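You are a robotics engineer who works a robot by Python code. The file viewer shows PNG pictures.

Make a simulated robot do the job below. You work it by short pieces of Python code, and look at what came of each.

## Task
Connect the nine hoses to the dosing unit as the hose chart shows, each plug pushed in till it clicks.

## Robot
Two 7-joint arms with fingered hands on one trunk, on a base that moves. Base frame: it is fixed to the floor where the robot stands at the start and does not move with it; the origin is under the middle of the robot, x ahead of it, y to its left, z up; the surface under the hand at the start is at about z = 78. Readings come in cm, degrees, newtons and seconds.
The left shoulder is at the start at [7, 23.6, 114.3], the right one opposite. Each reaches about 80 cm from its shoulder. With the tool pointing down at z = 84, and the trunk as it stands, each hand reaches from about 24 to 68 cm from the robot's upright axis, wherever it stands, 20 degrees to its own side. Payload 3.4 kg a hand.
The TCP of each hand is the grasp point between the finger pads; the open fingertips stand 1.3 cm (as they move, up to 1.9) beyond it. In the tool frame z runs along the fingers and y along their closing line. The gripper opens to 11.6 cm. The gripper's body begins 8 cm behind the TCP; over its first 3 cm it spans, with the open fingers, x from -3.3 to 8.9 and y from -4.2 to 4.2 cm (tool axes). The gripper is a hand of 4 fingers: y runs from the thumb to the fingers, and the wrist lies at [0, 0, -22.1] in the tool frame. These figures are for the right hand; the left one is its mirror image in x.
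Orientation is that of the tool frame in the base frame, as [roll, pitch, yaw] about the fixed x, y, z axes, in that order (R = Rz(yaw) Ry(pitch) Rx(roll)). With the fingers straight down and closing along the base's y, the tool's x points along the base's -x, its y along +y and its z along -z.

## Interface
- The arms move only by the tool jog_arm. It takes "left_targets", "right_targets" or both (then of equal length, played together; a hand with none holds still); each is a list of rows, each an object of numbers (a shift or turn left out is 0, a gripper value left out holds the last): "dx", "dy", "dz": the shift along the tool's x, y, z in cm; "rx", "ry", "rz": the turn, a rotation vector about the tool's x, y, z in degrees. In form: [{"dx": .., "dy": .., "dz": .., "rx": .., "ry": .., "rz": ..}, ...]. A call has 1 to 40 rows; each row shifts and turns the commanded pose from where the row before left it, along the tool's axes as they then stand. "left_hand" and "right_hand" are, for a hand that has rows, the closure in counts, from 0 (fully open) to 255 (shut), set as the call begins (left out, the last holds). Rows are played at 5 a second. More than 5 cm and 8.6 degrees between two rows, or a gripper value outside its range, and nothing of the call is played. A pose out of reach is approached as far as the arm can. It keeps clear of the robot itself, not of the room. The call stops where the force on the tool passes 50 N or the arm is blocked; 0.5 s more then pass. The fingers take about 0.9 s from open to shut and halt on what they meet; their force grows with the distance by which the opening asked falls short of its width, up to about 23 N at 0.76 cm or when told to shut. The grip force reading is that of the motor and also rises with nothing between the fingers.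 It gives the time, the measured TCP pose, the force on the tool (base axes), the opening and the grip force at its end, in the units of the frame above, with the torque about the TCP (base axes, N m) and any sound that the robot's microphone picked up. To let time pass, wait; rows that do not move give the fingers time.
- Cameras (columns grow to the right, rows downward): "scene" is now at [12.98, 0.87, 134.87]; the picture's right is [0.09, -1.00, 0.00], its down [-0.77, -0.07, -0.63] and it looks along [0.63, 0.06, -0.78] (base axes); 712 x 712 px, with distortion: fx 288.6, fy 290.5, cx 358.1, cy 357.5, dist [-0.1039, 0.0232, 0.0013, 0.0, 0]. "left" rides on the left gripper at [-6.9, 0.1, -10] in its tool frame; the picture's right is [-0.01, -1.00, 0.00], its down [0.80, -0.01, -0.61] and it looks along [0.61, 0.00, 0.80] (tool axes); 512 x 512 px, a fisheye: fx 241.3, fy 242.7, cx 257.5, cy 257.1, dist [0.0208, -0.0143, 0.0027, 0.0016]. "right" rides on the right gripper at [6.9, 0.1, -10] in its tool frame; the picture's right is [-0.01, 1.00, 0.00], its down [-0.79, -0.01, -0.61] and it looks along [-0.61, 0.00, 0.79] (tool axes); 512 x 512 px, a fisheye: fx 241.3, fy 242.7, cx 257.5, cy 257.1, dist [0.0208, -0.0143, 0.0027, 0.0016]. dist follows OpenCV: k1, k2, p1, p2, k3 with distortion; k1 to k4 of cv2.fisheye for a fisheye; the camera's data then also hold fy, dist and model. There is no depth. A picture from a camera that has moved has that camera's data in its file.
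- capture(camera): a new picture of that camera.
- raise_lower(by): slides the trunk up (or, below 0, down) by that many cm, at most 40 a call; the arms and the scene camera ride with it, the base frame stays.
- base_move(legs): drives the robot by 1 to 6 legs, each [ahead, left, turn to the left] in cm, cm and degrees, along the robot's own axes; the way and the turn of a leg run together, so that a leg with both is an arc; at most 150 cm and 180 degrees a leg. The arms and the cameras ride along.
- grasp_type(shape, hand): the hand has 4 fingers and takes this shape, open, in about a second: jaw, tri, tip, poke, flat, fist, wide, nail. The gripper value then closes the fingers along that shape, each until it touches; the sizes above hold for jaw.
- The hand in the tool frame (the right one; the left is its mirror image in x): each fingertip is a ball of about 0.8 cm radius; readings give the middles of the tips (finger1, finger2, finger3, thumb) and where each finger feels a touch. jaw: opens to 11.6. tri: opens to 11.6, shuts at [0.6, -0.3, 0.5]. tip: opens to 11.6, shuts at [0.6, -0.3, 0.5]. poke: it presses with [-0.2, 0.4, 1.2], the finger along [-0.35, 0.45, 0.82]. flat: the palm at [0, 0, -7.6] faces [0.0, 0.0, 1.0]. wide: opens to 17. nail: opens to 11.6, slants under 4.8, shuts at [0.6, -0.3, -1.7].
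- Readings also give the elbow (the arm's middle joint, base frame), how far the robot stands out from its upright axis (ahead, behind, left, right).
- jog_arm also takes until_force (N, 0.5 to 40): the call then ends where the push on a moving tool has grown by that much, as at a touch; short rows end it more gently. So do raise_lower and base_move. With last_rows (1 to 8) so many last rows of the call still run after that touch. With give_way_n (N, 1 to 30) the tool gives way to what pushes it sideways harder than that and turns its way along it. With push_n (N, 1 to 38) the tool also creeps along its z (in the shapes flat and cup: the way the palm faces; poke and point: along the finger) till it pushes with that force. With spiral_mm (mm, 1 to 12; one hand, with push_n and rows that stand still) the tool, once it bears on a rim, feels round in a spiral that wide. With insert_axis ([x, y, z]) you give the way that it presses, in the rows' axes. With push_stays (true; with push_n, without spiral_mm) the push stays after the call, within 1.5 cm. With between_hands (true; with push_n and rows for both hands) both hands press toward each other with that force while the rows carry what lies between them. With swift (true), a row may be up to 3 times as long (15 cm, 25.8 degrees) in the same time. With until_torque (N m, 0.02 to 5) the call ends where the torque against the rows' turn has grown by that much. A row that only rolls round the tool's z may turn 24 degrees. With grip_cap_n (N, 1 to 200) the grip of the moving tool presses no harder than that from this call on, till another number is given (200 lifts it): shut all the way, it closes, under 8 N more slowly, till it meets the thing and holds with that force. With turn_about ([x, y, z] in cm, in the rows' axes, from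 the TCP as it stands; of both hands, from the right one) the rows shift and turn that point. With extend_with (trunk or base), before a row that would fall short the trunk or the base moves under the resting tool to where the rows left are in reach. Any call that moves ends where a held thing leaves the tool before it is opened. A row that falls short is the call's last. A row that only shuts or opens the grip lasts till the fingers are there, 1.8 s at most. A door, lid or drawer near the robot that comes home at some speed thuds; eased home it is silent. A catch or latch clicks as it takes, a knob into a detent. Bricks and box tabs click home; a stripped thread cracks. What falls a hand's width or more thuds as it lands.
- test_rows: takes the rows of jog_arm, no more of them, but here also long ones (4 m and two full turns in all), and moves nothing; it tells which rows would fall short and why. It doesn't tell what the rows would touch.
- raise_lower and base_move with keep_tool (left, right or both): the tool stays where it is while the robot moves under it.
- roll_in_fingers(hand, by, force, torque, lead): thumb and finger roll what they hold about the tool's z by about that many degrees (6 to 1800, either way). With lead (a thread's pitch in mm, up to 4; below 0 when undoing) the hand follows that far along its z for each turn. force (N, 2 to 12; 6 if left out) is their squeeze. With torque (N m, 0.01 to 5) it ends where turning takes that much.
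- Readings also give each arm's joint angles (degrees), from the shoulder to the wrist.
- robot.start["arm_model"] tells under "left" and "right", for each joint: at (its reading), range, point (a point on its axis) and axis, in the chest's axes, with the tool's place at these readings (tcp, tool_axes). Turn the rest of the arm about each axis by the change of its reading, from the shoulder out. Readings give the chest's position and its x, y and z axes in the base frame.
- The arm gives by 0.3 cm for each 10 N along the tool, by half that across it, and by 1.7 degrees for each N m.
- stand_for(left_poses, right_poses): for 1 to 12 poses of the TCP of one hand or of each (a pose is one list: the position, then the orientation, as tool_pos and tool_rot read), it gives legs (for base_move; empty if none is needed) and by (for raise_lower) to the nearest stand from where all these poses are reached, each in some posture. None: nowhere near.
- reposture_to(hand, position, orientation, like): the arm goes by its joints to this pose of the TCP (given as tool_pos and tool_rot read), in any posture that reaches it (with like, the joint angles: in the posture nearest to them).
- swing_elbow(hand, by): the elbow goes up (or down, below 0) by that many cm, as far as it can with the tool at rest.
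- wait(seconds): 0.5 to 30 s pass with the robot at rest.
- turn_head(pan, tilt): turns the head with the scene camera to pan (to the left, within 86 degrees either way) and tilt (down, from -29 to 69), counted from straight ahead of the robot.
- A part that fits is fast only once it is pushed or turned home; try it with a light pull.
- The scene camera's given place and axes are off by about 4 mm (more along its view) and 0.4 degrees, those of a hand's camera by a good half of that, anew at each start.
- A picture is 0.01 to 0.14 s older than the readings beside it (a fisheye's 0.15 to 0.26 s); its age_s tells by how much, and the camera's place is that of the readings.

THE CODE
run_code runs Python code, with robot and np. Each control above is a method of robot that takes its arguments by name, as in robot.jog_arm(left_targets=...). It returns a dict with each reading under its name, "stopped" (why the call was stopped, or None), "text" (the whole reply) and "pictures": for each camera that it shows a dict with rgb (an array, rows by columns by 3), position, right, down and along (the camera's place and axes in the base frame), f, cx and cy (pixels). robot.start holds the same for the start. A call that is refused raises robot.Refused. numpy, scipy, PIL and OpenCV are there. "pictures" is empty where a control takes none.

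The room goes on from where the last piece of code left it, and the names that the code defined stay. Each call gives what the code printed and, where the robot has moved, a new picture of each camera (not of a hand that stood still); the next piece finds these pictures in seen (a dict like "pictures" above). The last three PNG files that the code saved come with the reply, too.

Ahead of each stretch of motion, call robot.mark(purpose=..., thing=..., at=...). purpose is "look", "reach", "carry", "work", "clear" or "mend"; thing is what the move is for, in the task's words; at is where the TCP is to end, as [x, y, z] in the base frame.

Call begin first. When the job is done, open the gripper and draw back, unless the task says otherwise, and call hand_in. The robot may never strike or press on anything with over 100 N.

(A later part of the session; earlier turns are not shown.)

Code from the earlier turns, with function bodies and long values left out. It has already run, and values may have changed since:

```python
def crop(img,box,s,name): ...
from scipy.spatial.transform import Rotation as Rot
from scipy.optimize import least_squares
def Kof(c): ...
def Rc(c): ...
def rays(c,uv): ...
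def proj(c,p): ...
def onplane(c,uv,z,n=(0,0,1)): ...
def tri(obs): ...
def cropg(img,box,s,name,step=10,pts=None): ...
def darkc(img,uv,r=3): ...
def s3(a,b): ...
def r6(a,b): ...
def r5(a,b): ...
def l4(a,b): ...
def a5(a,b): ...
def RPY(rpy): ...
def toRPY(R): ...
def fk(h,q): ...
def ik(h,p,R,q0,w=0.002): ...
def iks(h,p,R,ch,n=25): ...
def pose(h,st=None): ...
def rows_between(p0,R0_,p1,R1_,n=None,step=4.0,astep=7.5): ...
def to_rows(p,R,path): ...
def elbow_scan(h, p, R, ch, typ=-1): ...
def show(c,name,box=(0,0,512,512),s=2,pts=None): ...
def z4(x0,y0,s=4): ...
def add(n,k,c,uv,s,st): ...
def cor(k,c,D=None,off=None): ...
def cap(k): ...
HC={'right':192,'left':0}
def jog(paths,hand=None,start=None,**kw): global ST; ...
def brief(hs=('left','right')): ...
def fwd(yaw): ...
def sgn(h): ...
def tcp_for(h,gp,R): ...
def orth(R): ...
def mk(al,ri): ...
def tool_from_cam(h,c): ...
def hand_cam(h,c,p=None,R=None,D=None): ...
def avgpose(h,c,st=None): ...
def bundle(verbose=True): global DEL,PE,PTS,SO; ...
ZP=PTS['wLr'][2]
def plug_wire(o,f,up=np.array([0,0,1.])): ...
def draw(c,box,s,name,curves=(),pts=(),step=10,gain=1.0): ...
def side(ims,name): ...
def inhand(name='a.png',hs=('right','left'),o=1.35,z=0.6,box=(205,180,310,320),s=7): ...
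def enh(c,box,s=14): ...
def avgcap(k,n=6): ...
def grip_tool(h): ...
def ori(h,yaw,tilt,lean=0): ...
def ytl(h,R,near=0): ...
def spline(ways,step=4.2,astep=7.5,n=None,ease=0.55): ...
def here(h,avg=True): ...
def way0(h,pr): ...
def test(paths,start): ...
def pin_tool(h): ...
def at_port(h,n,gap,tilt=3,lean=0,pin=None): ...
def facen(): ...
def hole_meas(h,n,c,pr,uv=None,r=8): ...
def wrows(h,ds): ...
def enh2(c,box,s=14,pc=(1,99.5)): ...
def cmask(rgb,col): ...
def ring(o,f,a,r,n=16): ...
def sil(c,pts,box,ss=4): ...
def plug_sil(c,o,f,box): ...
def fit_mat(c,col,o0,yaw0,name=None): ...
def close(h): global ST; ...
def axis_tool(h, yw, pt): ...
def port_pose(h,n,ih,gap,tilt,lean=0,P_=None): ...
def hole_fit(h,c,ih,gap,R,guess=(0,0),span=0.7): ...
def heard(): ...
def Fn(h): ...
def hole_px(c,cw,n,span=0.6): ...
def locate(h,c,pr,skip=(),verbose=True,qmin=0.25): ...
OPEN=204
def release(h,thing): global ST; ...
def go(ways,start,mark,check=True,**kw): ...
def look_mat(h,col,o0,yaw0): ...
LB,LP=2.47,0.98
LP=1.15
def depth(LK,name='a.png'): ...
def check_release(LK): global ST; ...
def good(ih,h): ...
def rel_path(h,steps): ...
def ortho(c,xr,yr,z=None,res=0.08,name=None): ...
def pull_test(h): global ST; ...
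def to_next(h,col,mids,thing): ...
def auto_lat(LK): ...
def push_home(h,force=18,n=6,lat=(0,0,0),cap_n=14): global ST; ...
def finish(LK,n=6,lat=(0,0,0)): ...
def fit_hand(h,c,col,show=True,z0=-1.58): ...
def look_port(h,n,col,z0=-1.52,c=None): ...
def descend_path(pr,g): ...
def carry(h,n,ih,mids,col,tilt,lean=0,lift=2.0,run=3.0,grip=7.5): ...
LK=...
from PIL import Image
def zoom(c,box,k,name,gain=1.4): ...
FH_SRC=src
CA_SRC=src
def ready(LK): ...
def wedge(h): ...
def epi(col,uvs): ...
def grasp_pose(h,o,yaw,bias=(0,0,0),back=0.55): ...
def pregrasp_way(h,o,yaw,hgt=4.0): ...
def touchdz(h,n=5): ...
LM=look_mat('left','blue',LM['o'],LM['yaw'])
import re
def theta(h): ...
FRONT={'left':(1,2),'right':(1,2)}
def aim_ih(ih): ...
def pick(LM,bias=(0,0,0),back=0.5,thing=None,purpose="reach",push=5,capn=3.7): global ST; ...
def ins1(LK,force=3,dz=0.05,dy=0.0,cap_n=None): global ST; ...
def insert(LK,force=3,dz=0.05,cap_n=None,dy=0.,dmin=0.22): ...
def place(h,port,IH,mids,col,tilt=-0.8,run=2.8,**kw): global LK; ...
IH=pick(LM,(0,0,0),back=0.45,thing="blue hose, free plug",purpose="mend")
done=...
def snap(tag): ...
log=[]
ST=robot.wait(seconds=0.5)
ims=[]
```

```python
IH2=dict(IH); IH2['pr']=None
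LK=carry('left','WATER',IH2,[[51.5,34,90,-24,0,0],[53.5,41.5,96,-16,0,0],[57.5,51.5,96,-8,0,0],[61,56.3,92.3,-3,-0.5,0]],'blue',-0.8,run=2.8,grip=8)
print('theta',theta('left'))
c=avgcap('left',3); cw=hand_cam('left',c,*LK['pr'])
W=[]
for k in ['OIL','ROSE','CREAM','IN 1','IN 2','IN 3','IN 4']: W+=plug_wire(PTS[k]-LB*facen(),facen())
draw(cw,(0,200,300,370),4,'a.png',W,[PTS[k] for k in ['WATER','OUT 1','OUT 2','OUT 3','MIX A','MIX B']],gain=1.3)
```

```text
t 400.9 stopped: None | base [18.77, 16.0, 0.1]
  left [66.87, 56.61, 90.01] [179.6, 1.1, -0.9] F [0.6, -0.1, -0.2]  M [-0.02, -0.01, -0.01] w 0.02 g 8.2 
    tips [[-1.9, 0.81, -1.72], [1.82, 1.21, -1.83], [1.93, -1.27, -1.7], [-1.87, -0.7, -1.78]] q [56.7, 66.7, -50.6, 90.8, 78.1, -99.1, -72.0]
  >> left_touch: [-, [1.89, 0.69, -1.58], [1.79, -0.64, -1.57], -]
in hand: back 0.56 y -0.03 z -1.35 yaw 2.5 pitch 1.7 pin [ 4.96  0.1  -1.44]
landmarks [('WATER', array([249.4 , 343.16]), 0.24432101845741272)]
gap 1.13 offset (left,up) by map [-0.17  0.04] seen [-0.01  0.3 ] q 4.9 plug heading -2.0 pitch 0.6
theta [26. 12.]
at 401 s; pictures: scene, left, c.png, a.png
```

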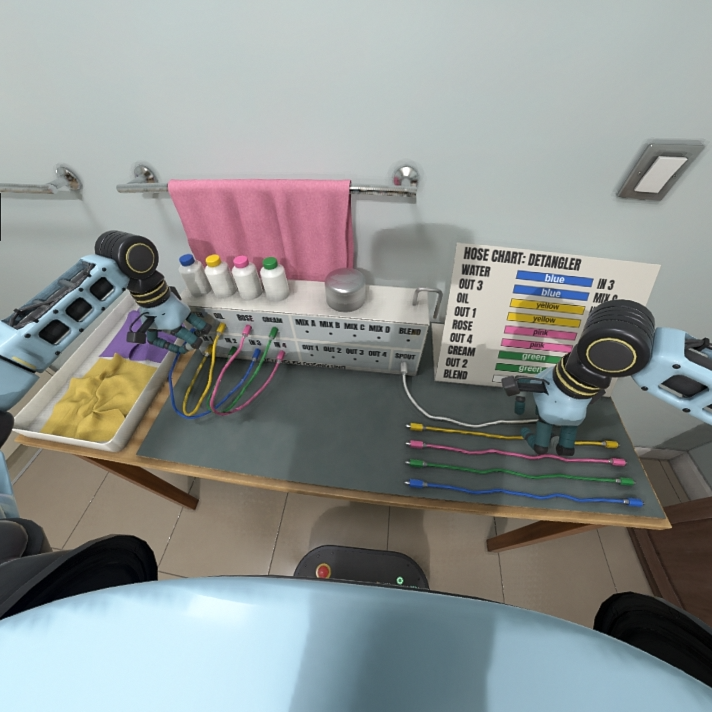

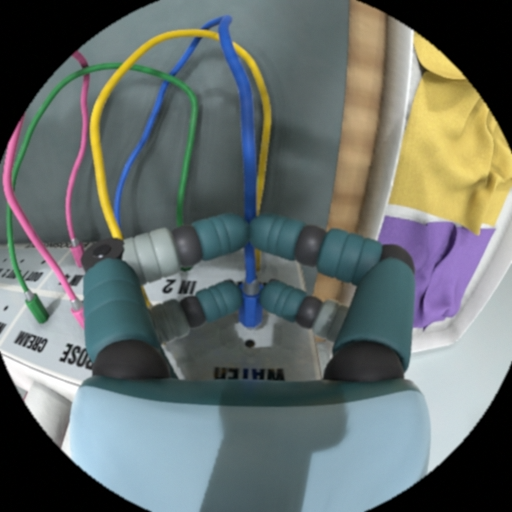

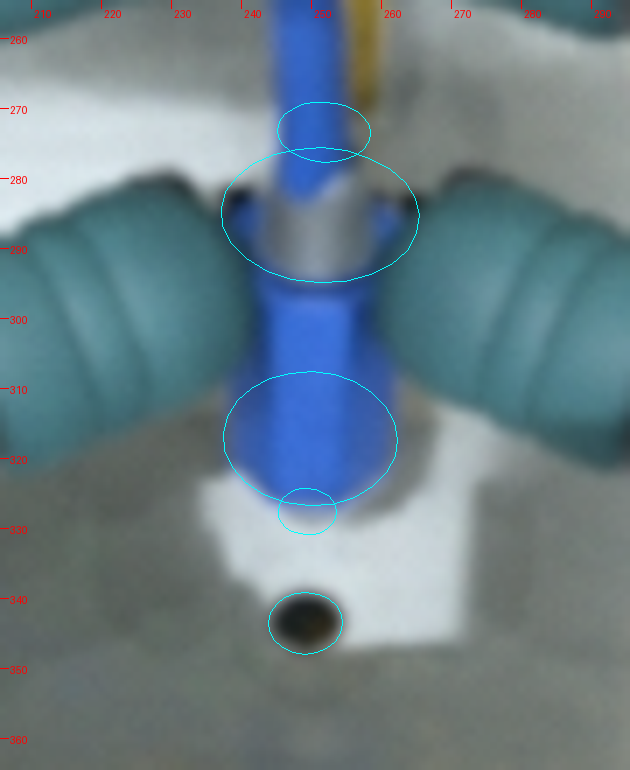

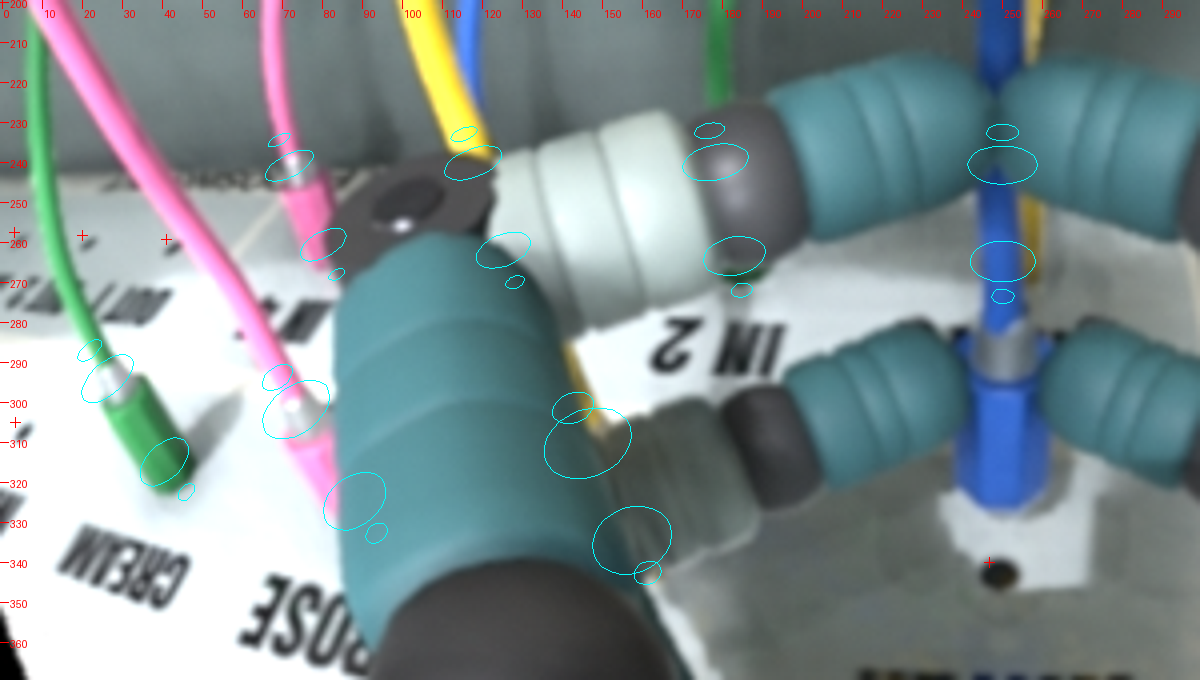

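```python
c=avgcap('left',4); pr0=avgpose('left',c); cw=hand_cam('left',c,*pr0)
g=c['rgb'].astype(float).mean(2)
def blob(u,v,r=4):
    for it in range(3):
        u0,v0=int(round(u)),int(round(v)); w=g[v0-r:v0+r+1,max(0,u0-r):u0+r+1]; bg=np.percentile(w,75); m=np.clip(bg-w-0.15*(bg-w.min()),0,None)
        yy,xx=np.mgrid[v0-r:v0+r+1,max(0,u0-r):u0+r+1]; u,v=(m*xx).sum()/m.sum(),(m*yy).sum()/m.sum()
    return np.array([u,v])
ob={'WATER':blob(249.4,343.2,7),'OUT 2':blob(21.5,260.3,3),'MIX A':blob(6,307.5,3)}
for k in ob: print(k,ob[k],proj(cw,PTS[k])[0])
X=np.array([PTS[k] for k in ob]); U=np.array(list(ob.values())); sg=np.array([[.3],[.7],[1.0]])
def pp(v): return pr0[0]+v[:3],Rot.from_rotvec(np.radians(v[3:])).as_matrix()@pr0[1]
sol=least_squares(lambda v:np.r_[((proj(hand_cam('left',c,*pp(v)),X)-U)/sg).ravel(),v[:3]/.25,v[3:]/.2],np.zeros(6))
print(sol.x,sol.fun[:6]); prL=pp(sol.x); ih=fit_hand('left',c,'blue',show=False,z0=-1.42,ref=IH)
d=PTS['WATER']-prL[0]-prL[1]@ih['pin']; print('gap',d@facen(),'lat',d-(d@facen())*facen())
draw(cw,(0,230,90,350),8,'a.png',[],[PTS[k] for k in ['OUT 1','OUT 2','OUT 3','MIX A']],gain=1.1)
```

```text
WATER [248.87 344.61] [246.78 340.05]
OUT 2 [ 21.63 260.59] [ 20.07 258.44]
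MIX A [  5.48 307.74] [  3.28 305.24]
[-0.32 -0.13 -0.13 -0.14  0.01  0.01] [ 0.01 -0.22 -0.28  0.17 -0.37  0.37]
in hand: back 0.56 y -0.03 z -1.35 yaw 2.5 pitch 1.7 pin [ 4.96  0.1  -1.44]
gap 1.4526812341281723 lat [-0.   -0.04  0.18]
at 401 s; pictures: a.png
```

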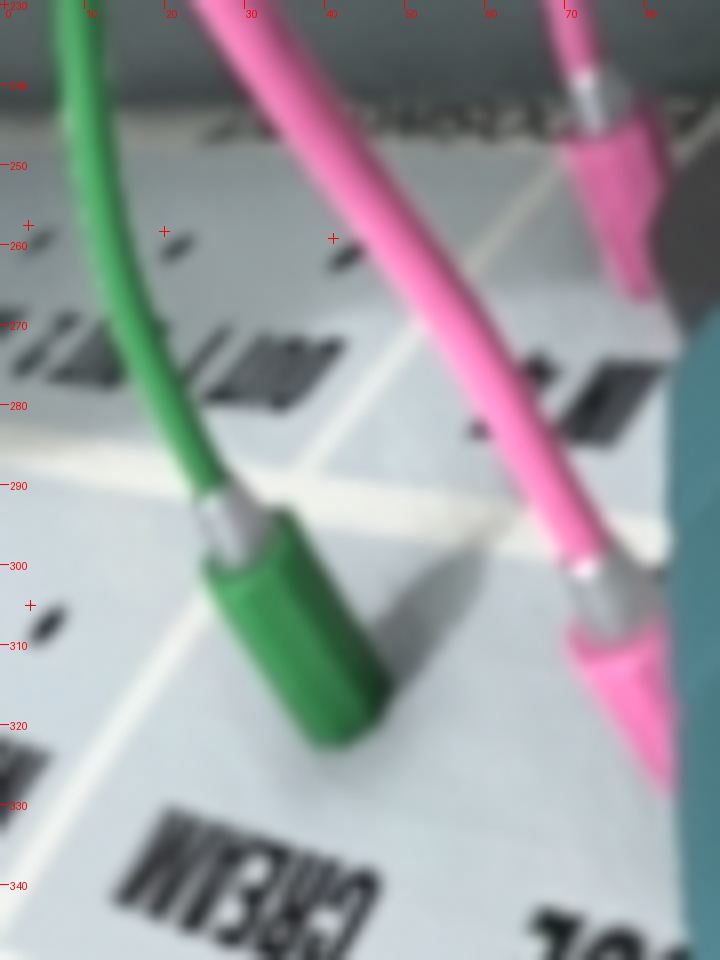

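```python
LK['lat']=np.array([0,-0.02,0.09]); LK['gap']=1.42; LK['ih']=ih
h='left'; n_=facen(); lat=LK['lat']
ds=np.cumsum([lat*0.65+n_*0.45,lat*0.35+n_*0.45,n_*0.25,n_*0.18]+[n_*0.1]*9,0); p,R=pose(h)
robot.mark(purpose="work",thing="blue hose plug into WATER",at=[69.2,56.5,90.1])
jog({h:[(p+d,R) for d in ds]},until_force=2.5); brief((h,)); print(theta(h))
c=avgcap(h,3); ih2=fit_hand(h,c,'blue',z0=-1.36); ih2['im'].save('b.png'); draw(hand_cam(h,c),(206,255,296,365),7,'a.png',gain=1.8)
print('travel',(avgpose(h,c)[0]-pr0[0])@n_)
```

```text
t 403.9 stopped: stopped in row 13 (left hand): the force on the tool changed by as much as was asked; the commanded pose now lies on the row's line, as far along as the tool got | base [18.77, 16.01, 0.1]
  left [68.7, 56.68, 90.19] [179.7, 1.0, -1.0] F [-2.8, 1.1, 0.7]  M [0.01, -0.06, -0.01] w 0.0 g 8.1 
    tips [[-1.9, 0.81, -1.72], [1.94, 0.71, -2.12], [1.93, -0.61, -2.0], [-1.87, -0.7, -1.78]] q [59.0, 62.5, -51.1, 85.6, 75.7, -100.1, -73.7]
  >> stopped in row 13 (left hand): the force on the tool changed by as much as was asked; the commanded pose now lies on the row's line, as far along as the tool got
None
NO PLUG IN THE PINCH
Traceback (most recent call last):
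  File "code119", line 6, in <module>
    c=avgcap(h,3); ih2=fit_hand(h,c,'blue',z0=-1.36); ih2['im'].save('b.png'); draw(hand_cam(h,c),(206,255,296,365),7,'a.png',gain=1.8)
                                                      ~~~^^^^^^
TypeError: 'NoneType' object is not subscriptable
at 404 s; pictures: scene, left
```

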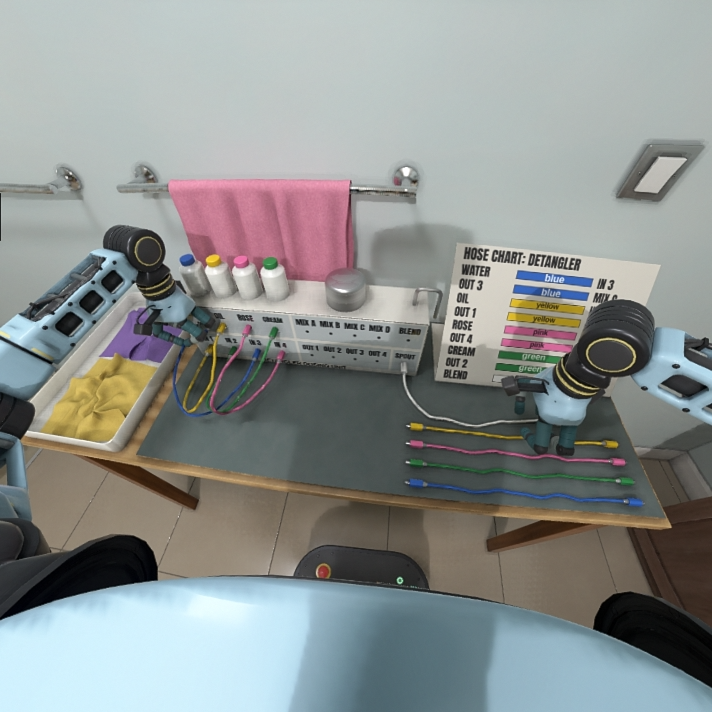

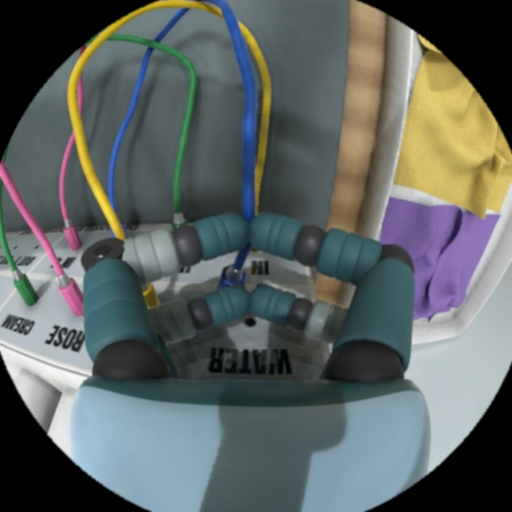

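```python
c=avgcap('left',5); pr0=avgpose('left',c); cw=hand_cam('left',c,*pr0)
draw(cw,(0,220,90,340),8,'a.png',[],[PTS[k] for k in ['OUT 1','OUT 2','OUT 3','MIX A']],gain=1.1)
draw(cw,(206,240,296,350),8,'b.png',[],[PTS['WATER']],gain=1.8)
s=cor('scene',avgcap('scene',4)); draw(s,(90,300,300,480),5,'c.png')
print(pr0[0])
```

```text
[68.68 56.69 90.09]
at 404 s; pictures: a.png, b.png, c.png
```

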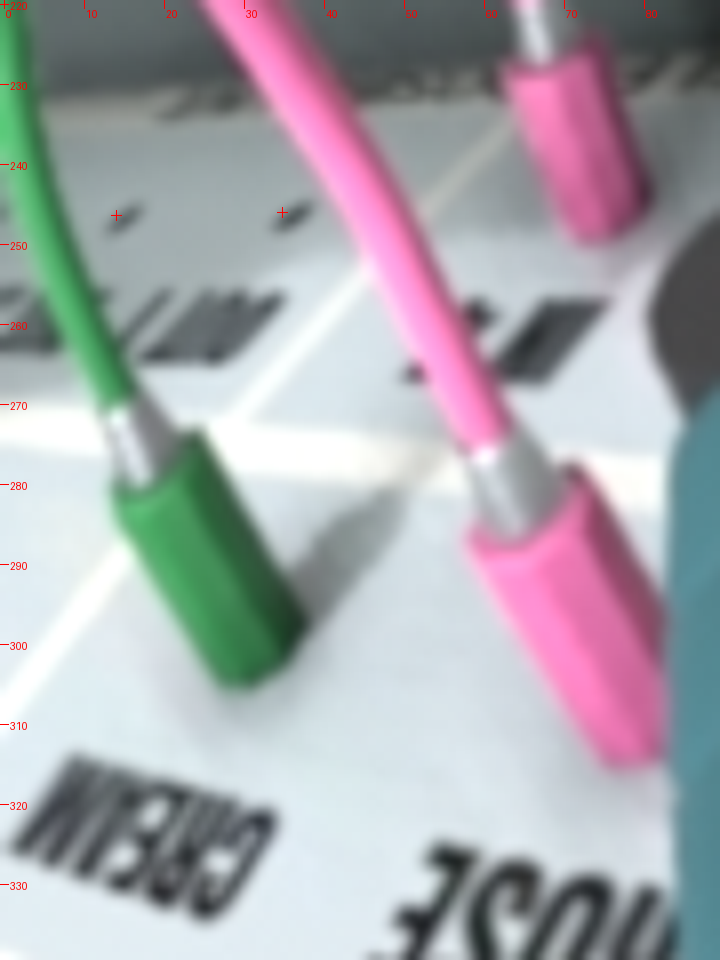

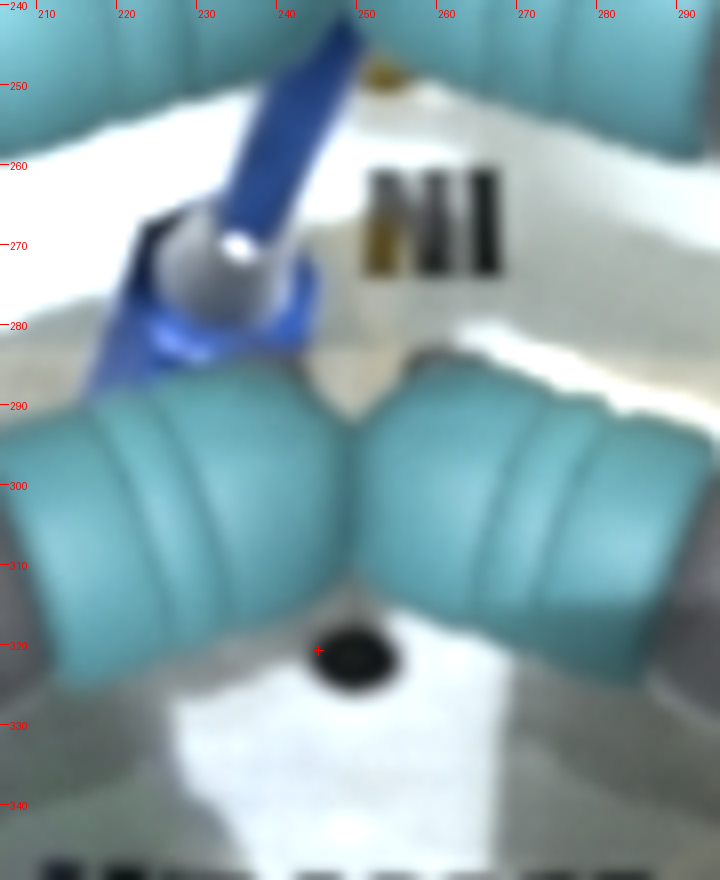

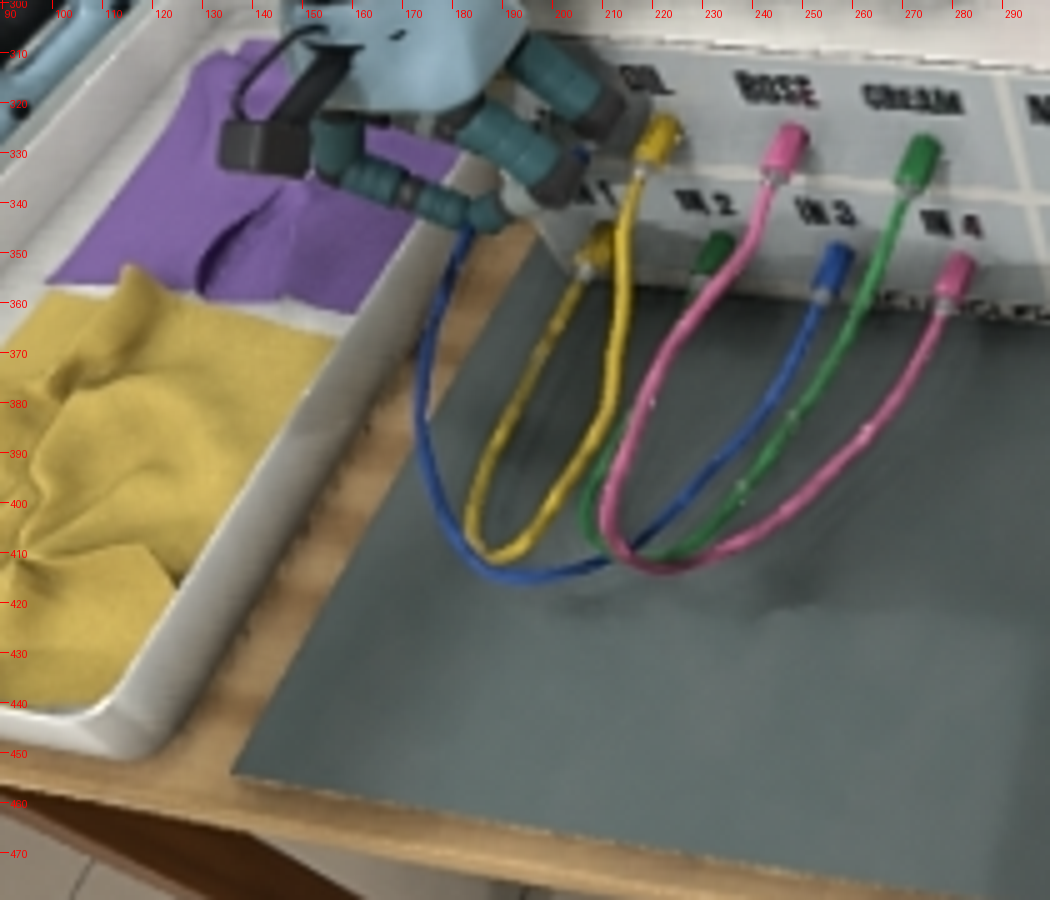

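```python
print(np.array(onplane(s,[[150,388],[116,441],[135,410]],85)).round(1), np.array(onplane(s,[[136,454],[196,350]],79.3)).round(1))
start={'left':here('left')}; l0=way0('left',start['left'])
go({'left':[l0,[64.3,57,90.5,0,0,0],[56,58.3,88.5,18,0,0],[51,57.8,83.5,38,-1,0],[49.6,56.6,79.9,45,-1,0]]},start,dict(purpose="mend",thing="blue hose, free plug",at=[49.6,56.6,79.9]),grip_cap_n=3)
```

```text
[[59.  64.1 85. ]
 [46.9 64.6 85. ]
 [53.6 64.5 85. ]] [[46.6 63.9 79.3]
 [74.6 63.2 79.3]]
t 406.9 stopped: None | base [18.77, 16.01, 0.1]
  left [49.56, 56.35, 79.85] [179.8, 0.6, 45.2] F [0.3, 1.1, 0.4]  M [0.0, 0.01, -0.04] w 0.0 g 3.4 
    tips [[-1.94, 0.76, -1.51], [1.89, 0.92, -2.03], [1.91, -0.86, -1.97], [-1.89, -0.73, -1.62]] q [33.8, 101.2, -63.5, 125.5, 80.9, -61.0, -15.9]
  >> left_touch: [-, [1.72, 1.01, -1.2], -, -]
at 407 s; pictures: scene, left
```

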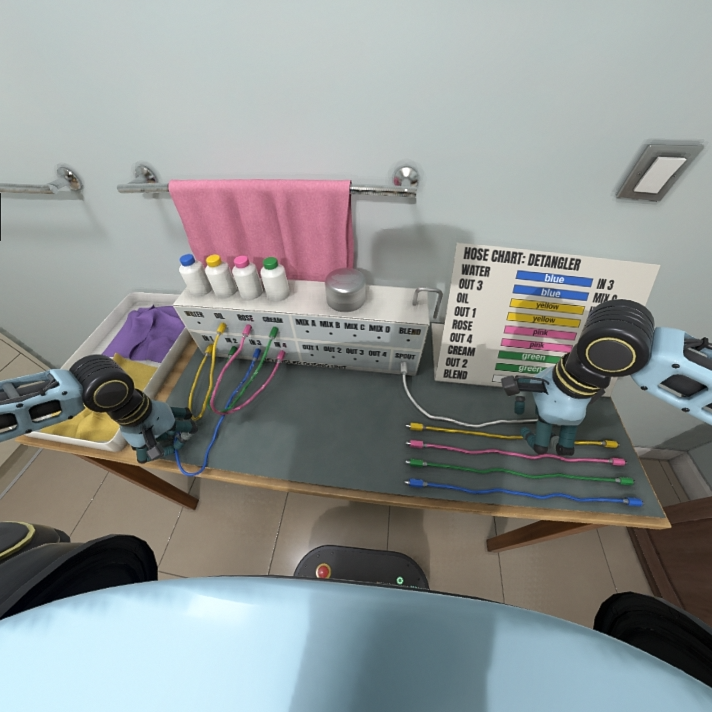

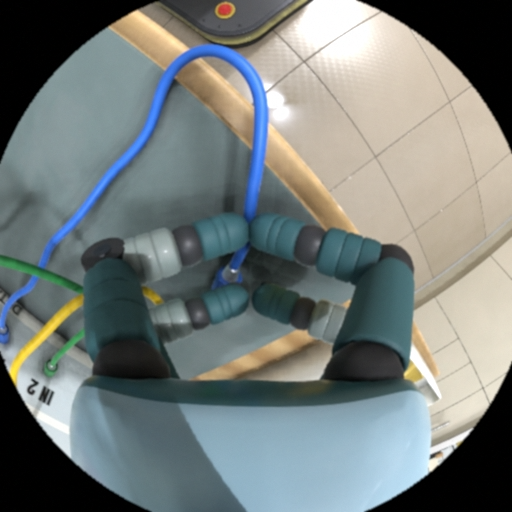

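```python
start={'left':here('left')}; l0=way0('left',start['left'])
go({'left':[l0,[51.4,57.3,79.9,50,-1,0]]},start,dict(purpose="mend",thing="blue hose, free plug",at=[51.4,57.3,79.9]))
ST=robot.jog_arm(left_targets=[{},{},dict(dz=-0.4),dict(dz=-0.4)],left_hand=OPEN); HC['left']=OPEN
brief(('left',))
c=avgcap('left',2); draw(c,(150,170,350,370),5,'b.png',gain=1.5)
```

```text
t 407.9 stopped: None | base [18.77, 16.0, 0.1]
  left [51.31, 57.3, 80.04] [-179.9, 1.2, 50.0] F [0.8, -1.1, -0.1]  M [-0.02, -0.01, 0.0] w 0.0 g 3.4 
    tips [[-1.94, 0.76, -1.51], [1.89, 0.92, -2.03], [1.91, -0.86, -1.97], [-1.89, -0.59, -1.55]] q [34.6, 98.2, -61.7, 120.7, 82.9, -63.8, -14.2]
t 409.7 stopped: None | base [18.77, 16.0, 0.1]
  left [51.47, 57.33, 80.76] [-179.9, 1.1, 50.0] F [0.5, -0.1, -0.4]  M [0.02, 0.02, -0.02] w 2.37 g 0.1 
    tips [[-1.92, 1.98, -1.67], [1.9, 2.01, -1.68], [1.92, -1.85, -1.67], [-1.9, -1.94, -1.82]] q [35.1, 99.0, -61.0, 121.2, 83.8, -64.7, -14.5]
at 410 s; pictures: scene, left, b.png
```

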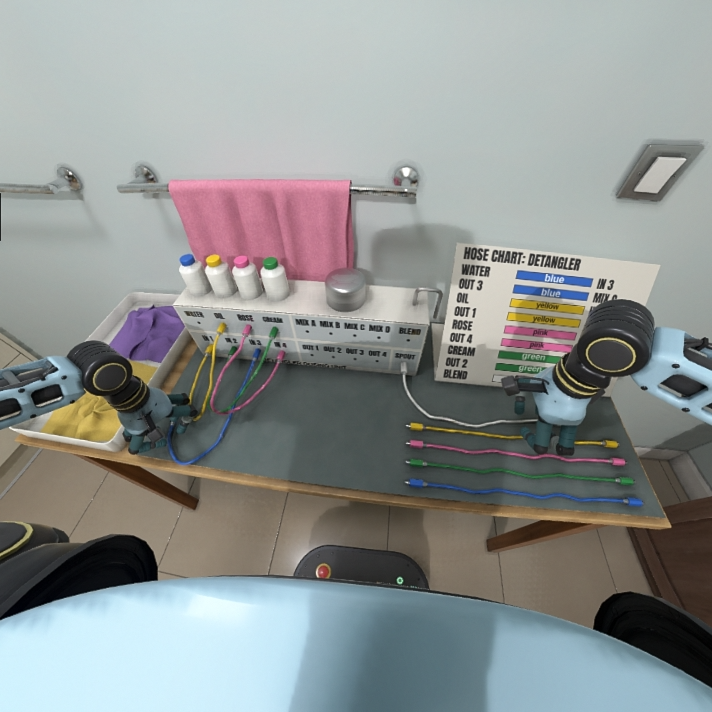

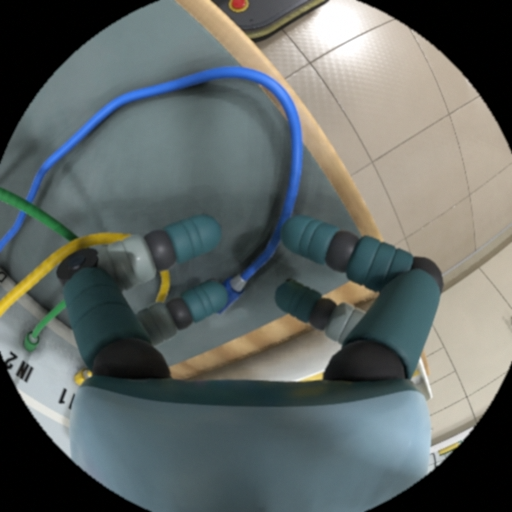

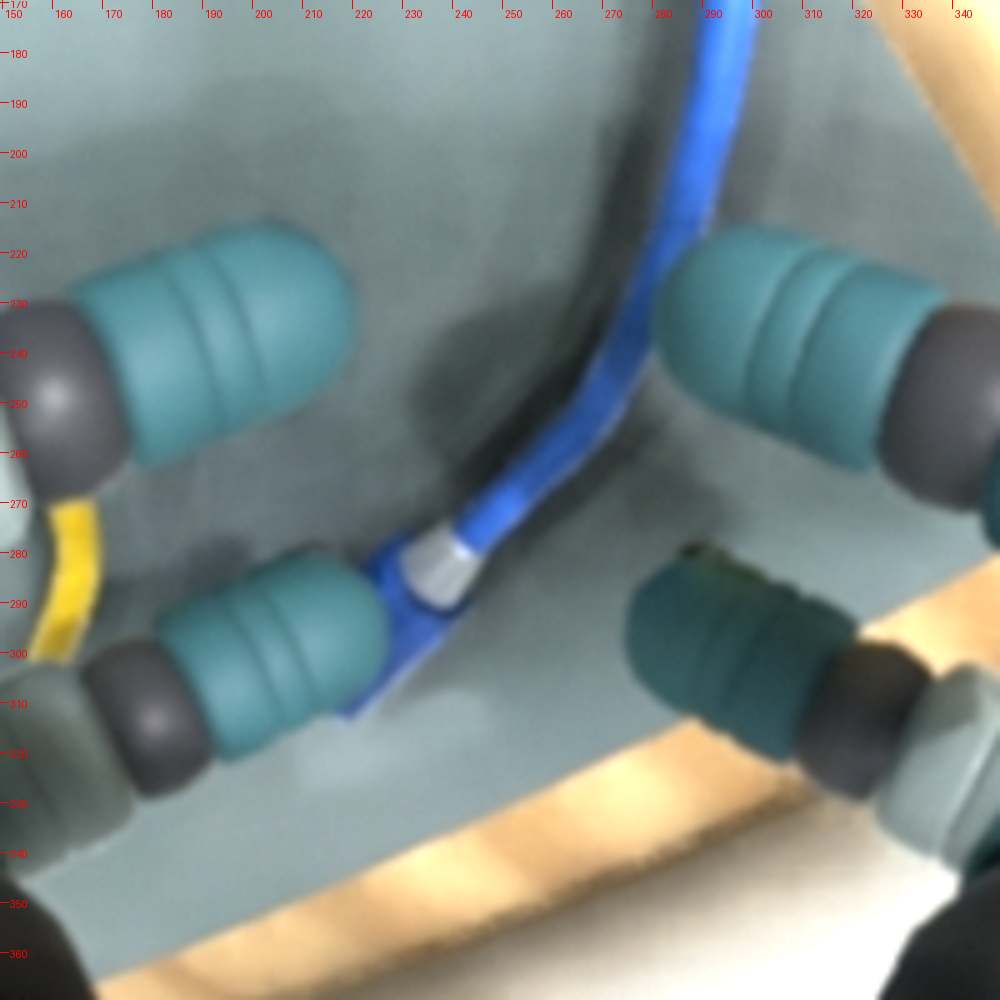

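```python
cw_old=cw; pr=avgpose('left',c); cwn=hand_cam('left',c,*pr); ct=hand_cam('left',c)
P=np.array(onplane(cwn,[[234,286],[267,250],[280,227],[163,282]],ZP)).reshape(-1,3); print(P.round(2))
for uv,x in (((420,275),-1.9),((342,249),-1.9),((77,265),-1.9),((159,250),-1.9),((441,285),-1.9),((57,272),-1.9)):
    d=rays(ct,uv)[0]; t=(x-ct['position'][0])/d[0]; print(uv,(ct['position']+t*d).round(2))
Wl=[np.array([[x,64.5,85.] for x in np.arange(47,80,2)])]
draw(cw_old,(300,0,512,340),3,'a.png',Wl,gain=1.0)
s=cor('scene',avgcap('scene',3)); draw(s,(80,340,260,480),6,'b.png',Wl)
```

```text
[[54.3  59.18 80.09]
 [51.1  58.39 80.09]
 [49.71 57.69 80.09]
 [57.65 56.09 80.09]]
(420, 275) [-1.9  -6.43 -4.33]
(342, 249) [-1.9  -3.6  -2.75]
(77, 265) [-1.9   6.98 -3.86]
(159, 250) [-1.9   3.44 -2.87]
(441, 285) [-1.9  -7.16 -4.92]
(57, 272) [-1.9   7.88 -4.34]
at 410 s; pictures: a.png, b.png
```

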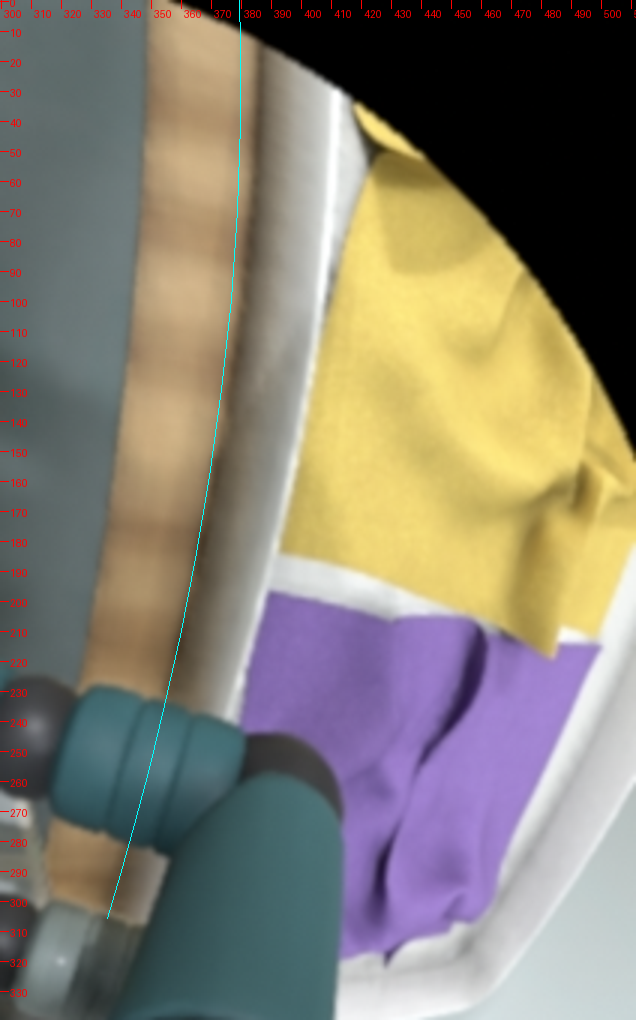

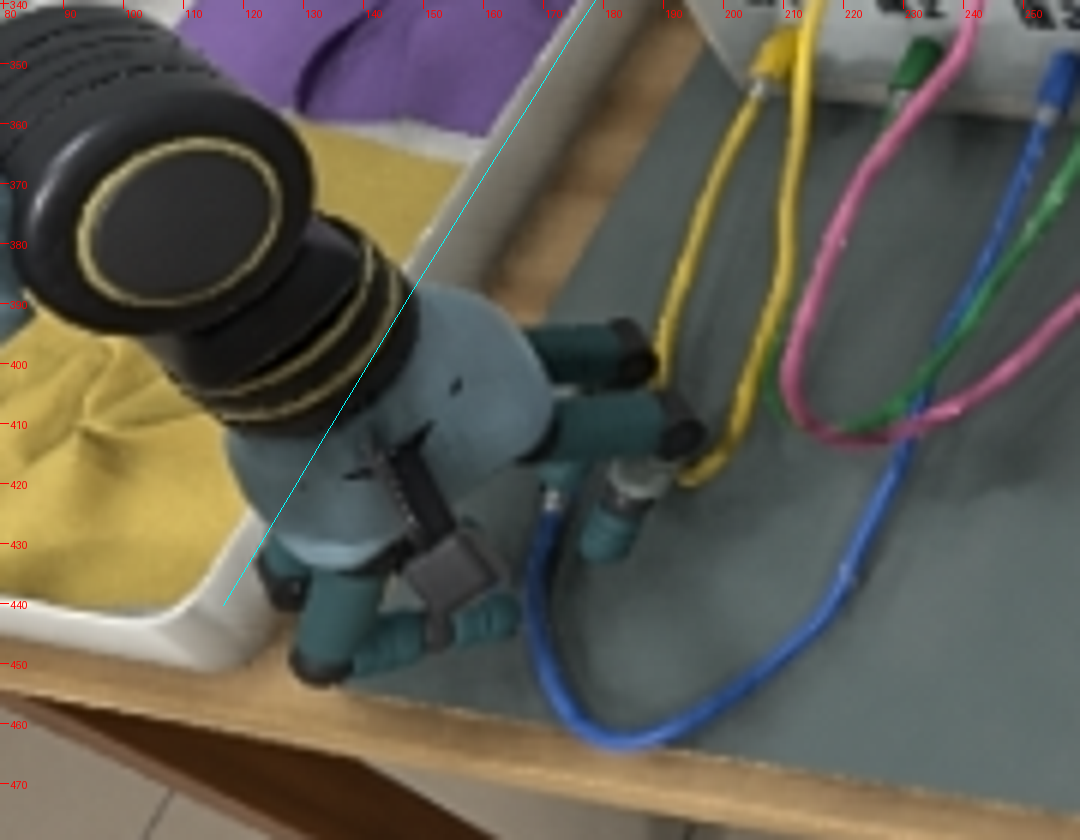

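```python
obs=[(s,(159,366)),(s,(151,378)),(s,(173,343)),(s,(117,430)),(cw_old,(409,50)),(cw_old,(402,122)),(cw_old,(389,192))]
def res(v):
    out=[]
    for cam,uv in obs:
        p=np.array(onplane(cam,[uv],v[2])).reshape(-1); out.append(p[1]-(v[0]+v[1]*(p[0]-55)))
    return out
sol=least_squares(res,[66,0,84]); print(sol.x,np.round(sol.fun,2))
print(np.array(onplane(cw_old,[(385,50),(376,130),(364,200)],79.0)).round(1))
```

```text
[68.71 -0.02 81.84] [-0.17 -0.11  0.14  0.13 -0.05 -0.02  0.07]
[[55.9 67.9 79. ]
 [63.5 67.7 79. ]
 [70.6 67.6 79. ]]
at 410 s; pictures: none, as the robot has not moved
```

```python
end=pregrasp_way('left',P[0],14,hgt=2.4); l0=way0('left',pr)
go({'left':[l0,end]},{'left':pr},dict(purpose="mend",thing="blue hose, free plug",at=[float(a) for a in np.round(end[:3],1)]))
LM=look_mat('left','blue',P[0],14)
```

```text
t 411.6 stopped: None | base [18.77, 16.0, 0.1]
  left [53.02, 58.98, 80.81] [179.9, 2.3, 13.9] F [0.3, -0.6, 0.1]  M [-0.01, -0.01, -0.01] w 2.37 g 0.1 
    tips [[-1.92, 1.98, -1.67], [1.9, 2.01, -1.68], [1.92, -1.85, -1.67], [-1.9, -1.94, -1.82]] q [34.9, 95.5, -58.4, 115.3, 85.4, -68.8, -54.2]
plug [54.04 59.32 80.09] 11.2 score -2.73 vs expected [-0.26  0.13]
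at 412 s; pictures: scene, left, a.png
```

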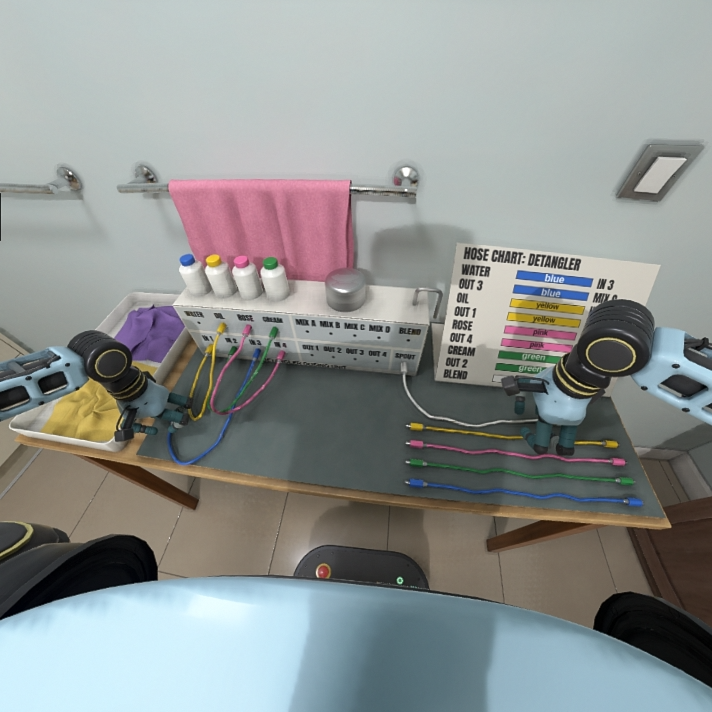

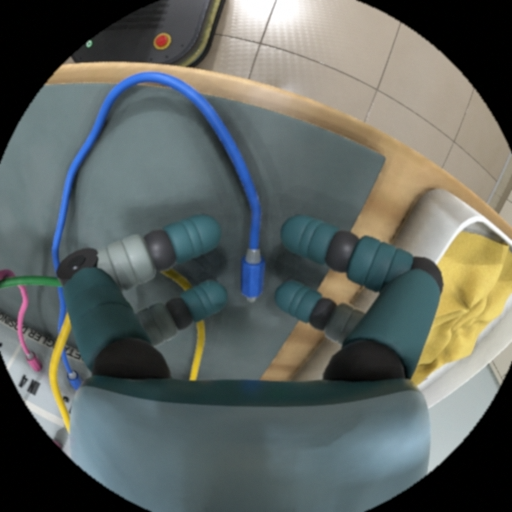

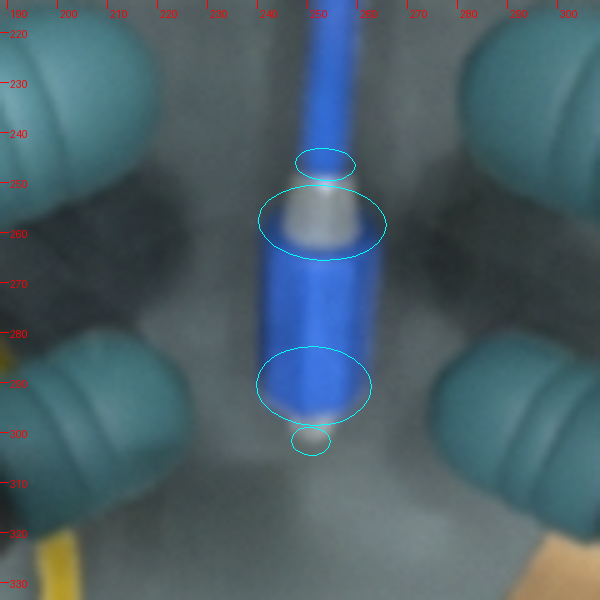

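```python
def pick(LM,bias=(0,0,0),back=0.5,thing=None,purpose="reach",push=4.5):
    global ST
    h=LM['h']; g=grasp_pose(h,LM['o'],LM['yaw'],bias,back)
    robot.mark(purpose=purpose,thing=thing or "%s hose plug"%LM['col'],at=g[0].round(1).tolist())
    jog({h:descend_path(LM['pr'],g)},start={h:LM['pr']},until_force=3.5); brief((h,))
    if ST[h+'_tool_pos'][2]>78.85: print('STOPPED HIGH'); return None
    ST=robot.jog_arm(**{h+'_targets':[{},{},{}],h+'_hand':255},grip_cap_n=5,push_n=push); HC[h]=255; brief((h,))
    c=cap(h); ih=fit_hand(h,c,LM['col'])
    if ih: ih['im'].save('b.png'); ih['pr']=avgpose(h,c)
    return ih
def farholes(h,c,pr0,ns,hole):
    cw=hand_cam(h,c,*pr0); g=c['rgb'].astype(float).mean(2); ob={hole[0]:np.array(hole[1])}
    for n in ns:
        u,v=proj(cw,PTS[n])[0]+[1.2,1.0]; r=3
        if u<4: continue
        for it in range(3):
            u0,v0=int(round(u)),int(round(v)); w=g[v0-r:v0+r+1,max(0,u0-r):u0+r+1]; bg=np.percentile(w,75); m=np.clip(bg-w-0.15*(bg-w.min()),0,None)
            yy,xx=np.mgrid[v0-r:v0+r+1,max(0,u0-r):u0+r+1]; u,v=(m*xx).sum()/m.sum(),(m*yy).sum()/m.sum()
        ob[n]=np.array([u,v])
    X=np.array([PTS[k] for k in ob]); U=np.array(list(ob.values())); sg=np.array([[.3]]+[[.7]]*(len(ob)-1))
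    def pp(v): return pr0[0]+v[:3],Rot.from_rotvec(np.radians(v[3:])).as_matrix()@pr0[1]
    sol=least_squares(lambda v:np.r_[((proj(hand_cam(h,c,*pp(v)),X)-U)/sg).ravel(),v[:3]/.25,v[3:]/.2],np.zeros(6),loss='cauchy',f_scale=1.5)
    print('far holes',list(ob),'shift',sol.x,'res',sol.fun[:-6].round(1)); return pp(sol.x)
IH=pick(LM,(-0.03,0.12,0),back=0.5,thing="blue hose, free plug",purpose="mend")
if good(IH,'left'):
    LK=carry('left','WATER',IH,[[54,59.3,86,8,-1.5,0],[58.5,58,89.8,2,-1,0]],'blue',-0.8,run=3.2,grip=8)
    print('theta',theta('left'))
    c=avgcap('left',3); pr0=avgpose('left',c); uvh=hole_px(c,hand_cam('left',c,*pr0),'WATER')[0]; print(uvh)
    prL=farholes('left',c,pr0,['OUT 1','OUT 2','MIX A'],('WATER',uvh)); ih=fit_hand('left',c,'blue',show=False,z0=-1.42,ref=IH)
    d=PTS['WATER']-prL[0]-prL[1]@ih['pin']; print('gap',d@facen(),'lat',d-(d@facen())*facen())
```

```text
t 414.0 stopped: stopped in row 9 (left hand): the force on the tool changed by as much as was asked; the commanded pose now lies on the row's line, as far along as the tool got | base [18.77, 16.01, 0.1]
  left [52.55, 59.1, 78.45] [179.9, 2.4, 11.4] F [-0.3, 0.0, 0.9]  M [-0.01, -0.02, -0.01] w 2.36 g 0.2 
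    tips [[-1.92, 1.98, -1.67], [1.9, 1.93, -1.66], [1.85, -2.05, -1.72], [-1.9, -1.94, -1.82]] q [32.8, 94.2, -60.1, 113.9, 83.1, -65.6, -56.5]
  >> left_touch: [-, [2.38, 1.78, -0.82], -, -]
  >> stopped in row 9 (left hand): the force on the tool changed by as much as was asked; the commanded pose now lies on the row's line, as far along as the tool got
t 416.6 stopped: None | base [18.77, 16.01, 0.1]
  left [52.57, 59.06, 78.32] [180.0, 2.2, 11.4] F [-0.5, 0.4, 3.5] [0.6, -0.44, 4.39] M [0.0, -0.1, 0.0] w 0.25 g 4.6 
    tips [[-1.92, 0.97, -1.69], [1.89, 1.34, -1.76], [1.88, -1.31, -1.75], [-1.9, -0.71, -1.7]] q [32.7, 94.0, -60.2, 113.9, 82.9, -65.4, -56.3]
  >> left_touch: [-, [1.99, 0.74, -1.53], [1.95, -0.71, -1.56], -]
in hand: back 0.45 y -0.01 z -1.58 yaw -1.0 pitch 3.1 pin [ 5.07 -0.07 -1.75]
t 418.7 stopped: None | base [18.77, 16.0, 0.1]
  left [66.5, 56.45, 89.94] [-179.8, 0.7, -2.4] F [1.2, -0.6, -0.7]  M [-0.01, 0.0, 0.01] w 0.14 g 8.9 
    tips [[-1.9, 0.79, -1.73], [1.88, 1.18, -1.79], [1.87, -1.21, -1.77], [-1.9, -0.71, -1.7]] q [51.7, 66.0, -44.7, 92.7, 75.6, -100.5, -72.9]
  >> left_touch: [-, [1.82, 0.7, -1.52], [1.94, -0.6, -1.6], -]
in hand: back 0.45 y -0.02 z -1.44 yaw -2.1 pitch 3.1 pin [ 5.06 -0.14 -1.61]
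landmarks [('WATER', array([255.45, 345.31]), 0.26882636547088623)]
gap 1.37 offset (left,up) by map [-0.02 -0.03] seen [0.1  0.07] q 5.2 plug heading 1.1 pitch 2.5
theta [29. 16.]
[255.51 344.85]
far holes ['WATER', 'OUT 1', 'OUT 2', 'MIX A'] shift [-0.08 -0.12 -0.02  0.02  0.   -0.03] res [-0.1  0.   0.7 -0.5 -0.2  0.1 -0.3  0.2]
in hand: back 0.45 y -0.01 z -1.43 yaw -2.2 pitch 3.1 pin [ 5.06 -0.14 -1.61]
gap 1.4403132713843647 lat [ 0.    0.11 -0.01]
at 419 s; pictures: scene, left, b.png, c.png
```

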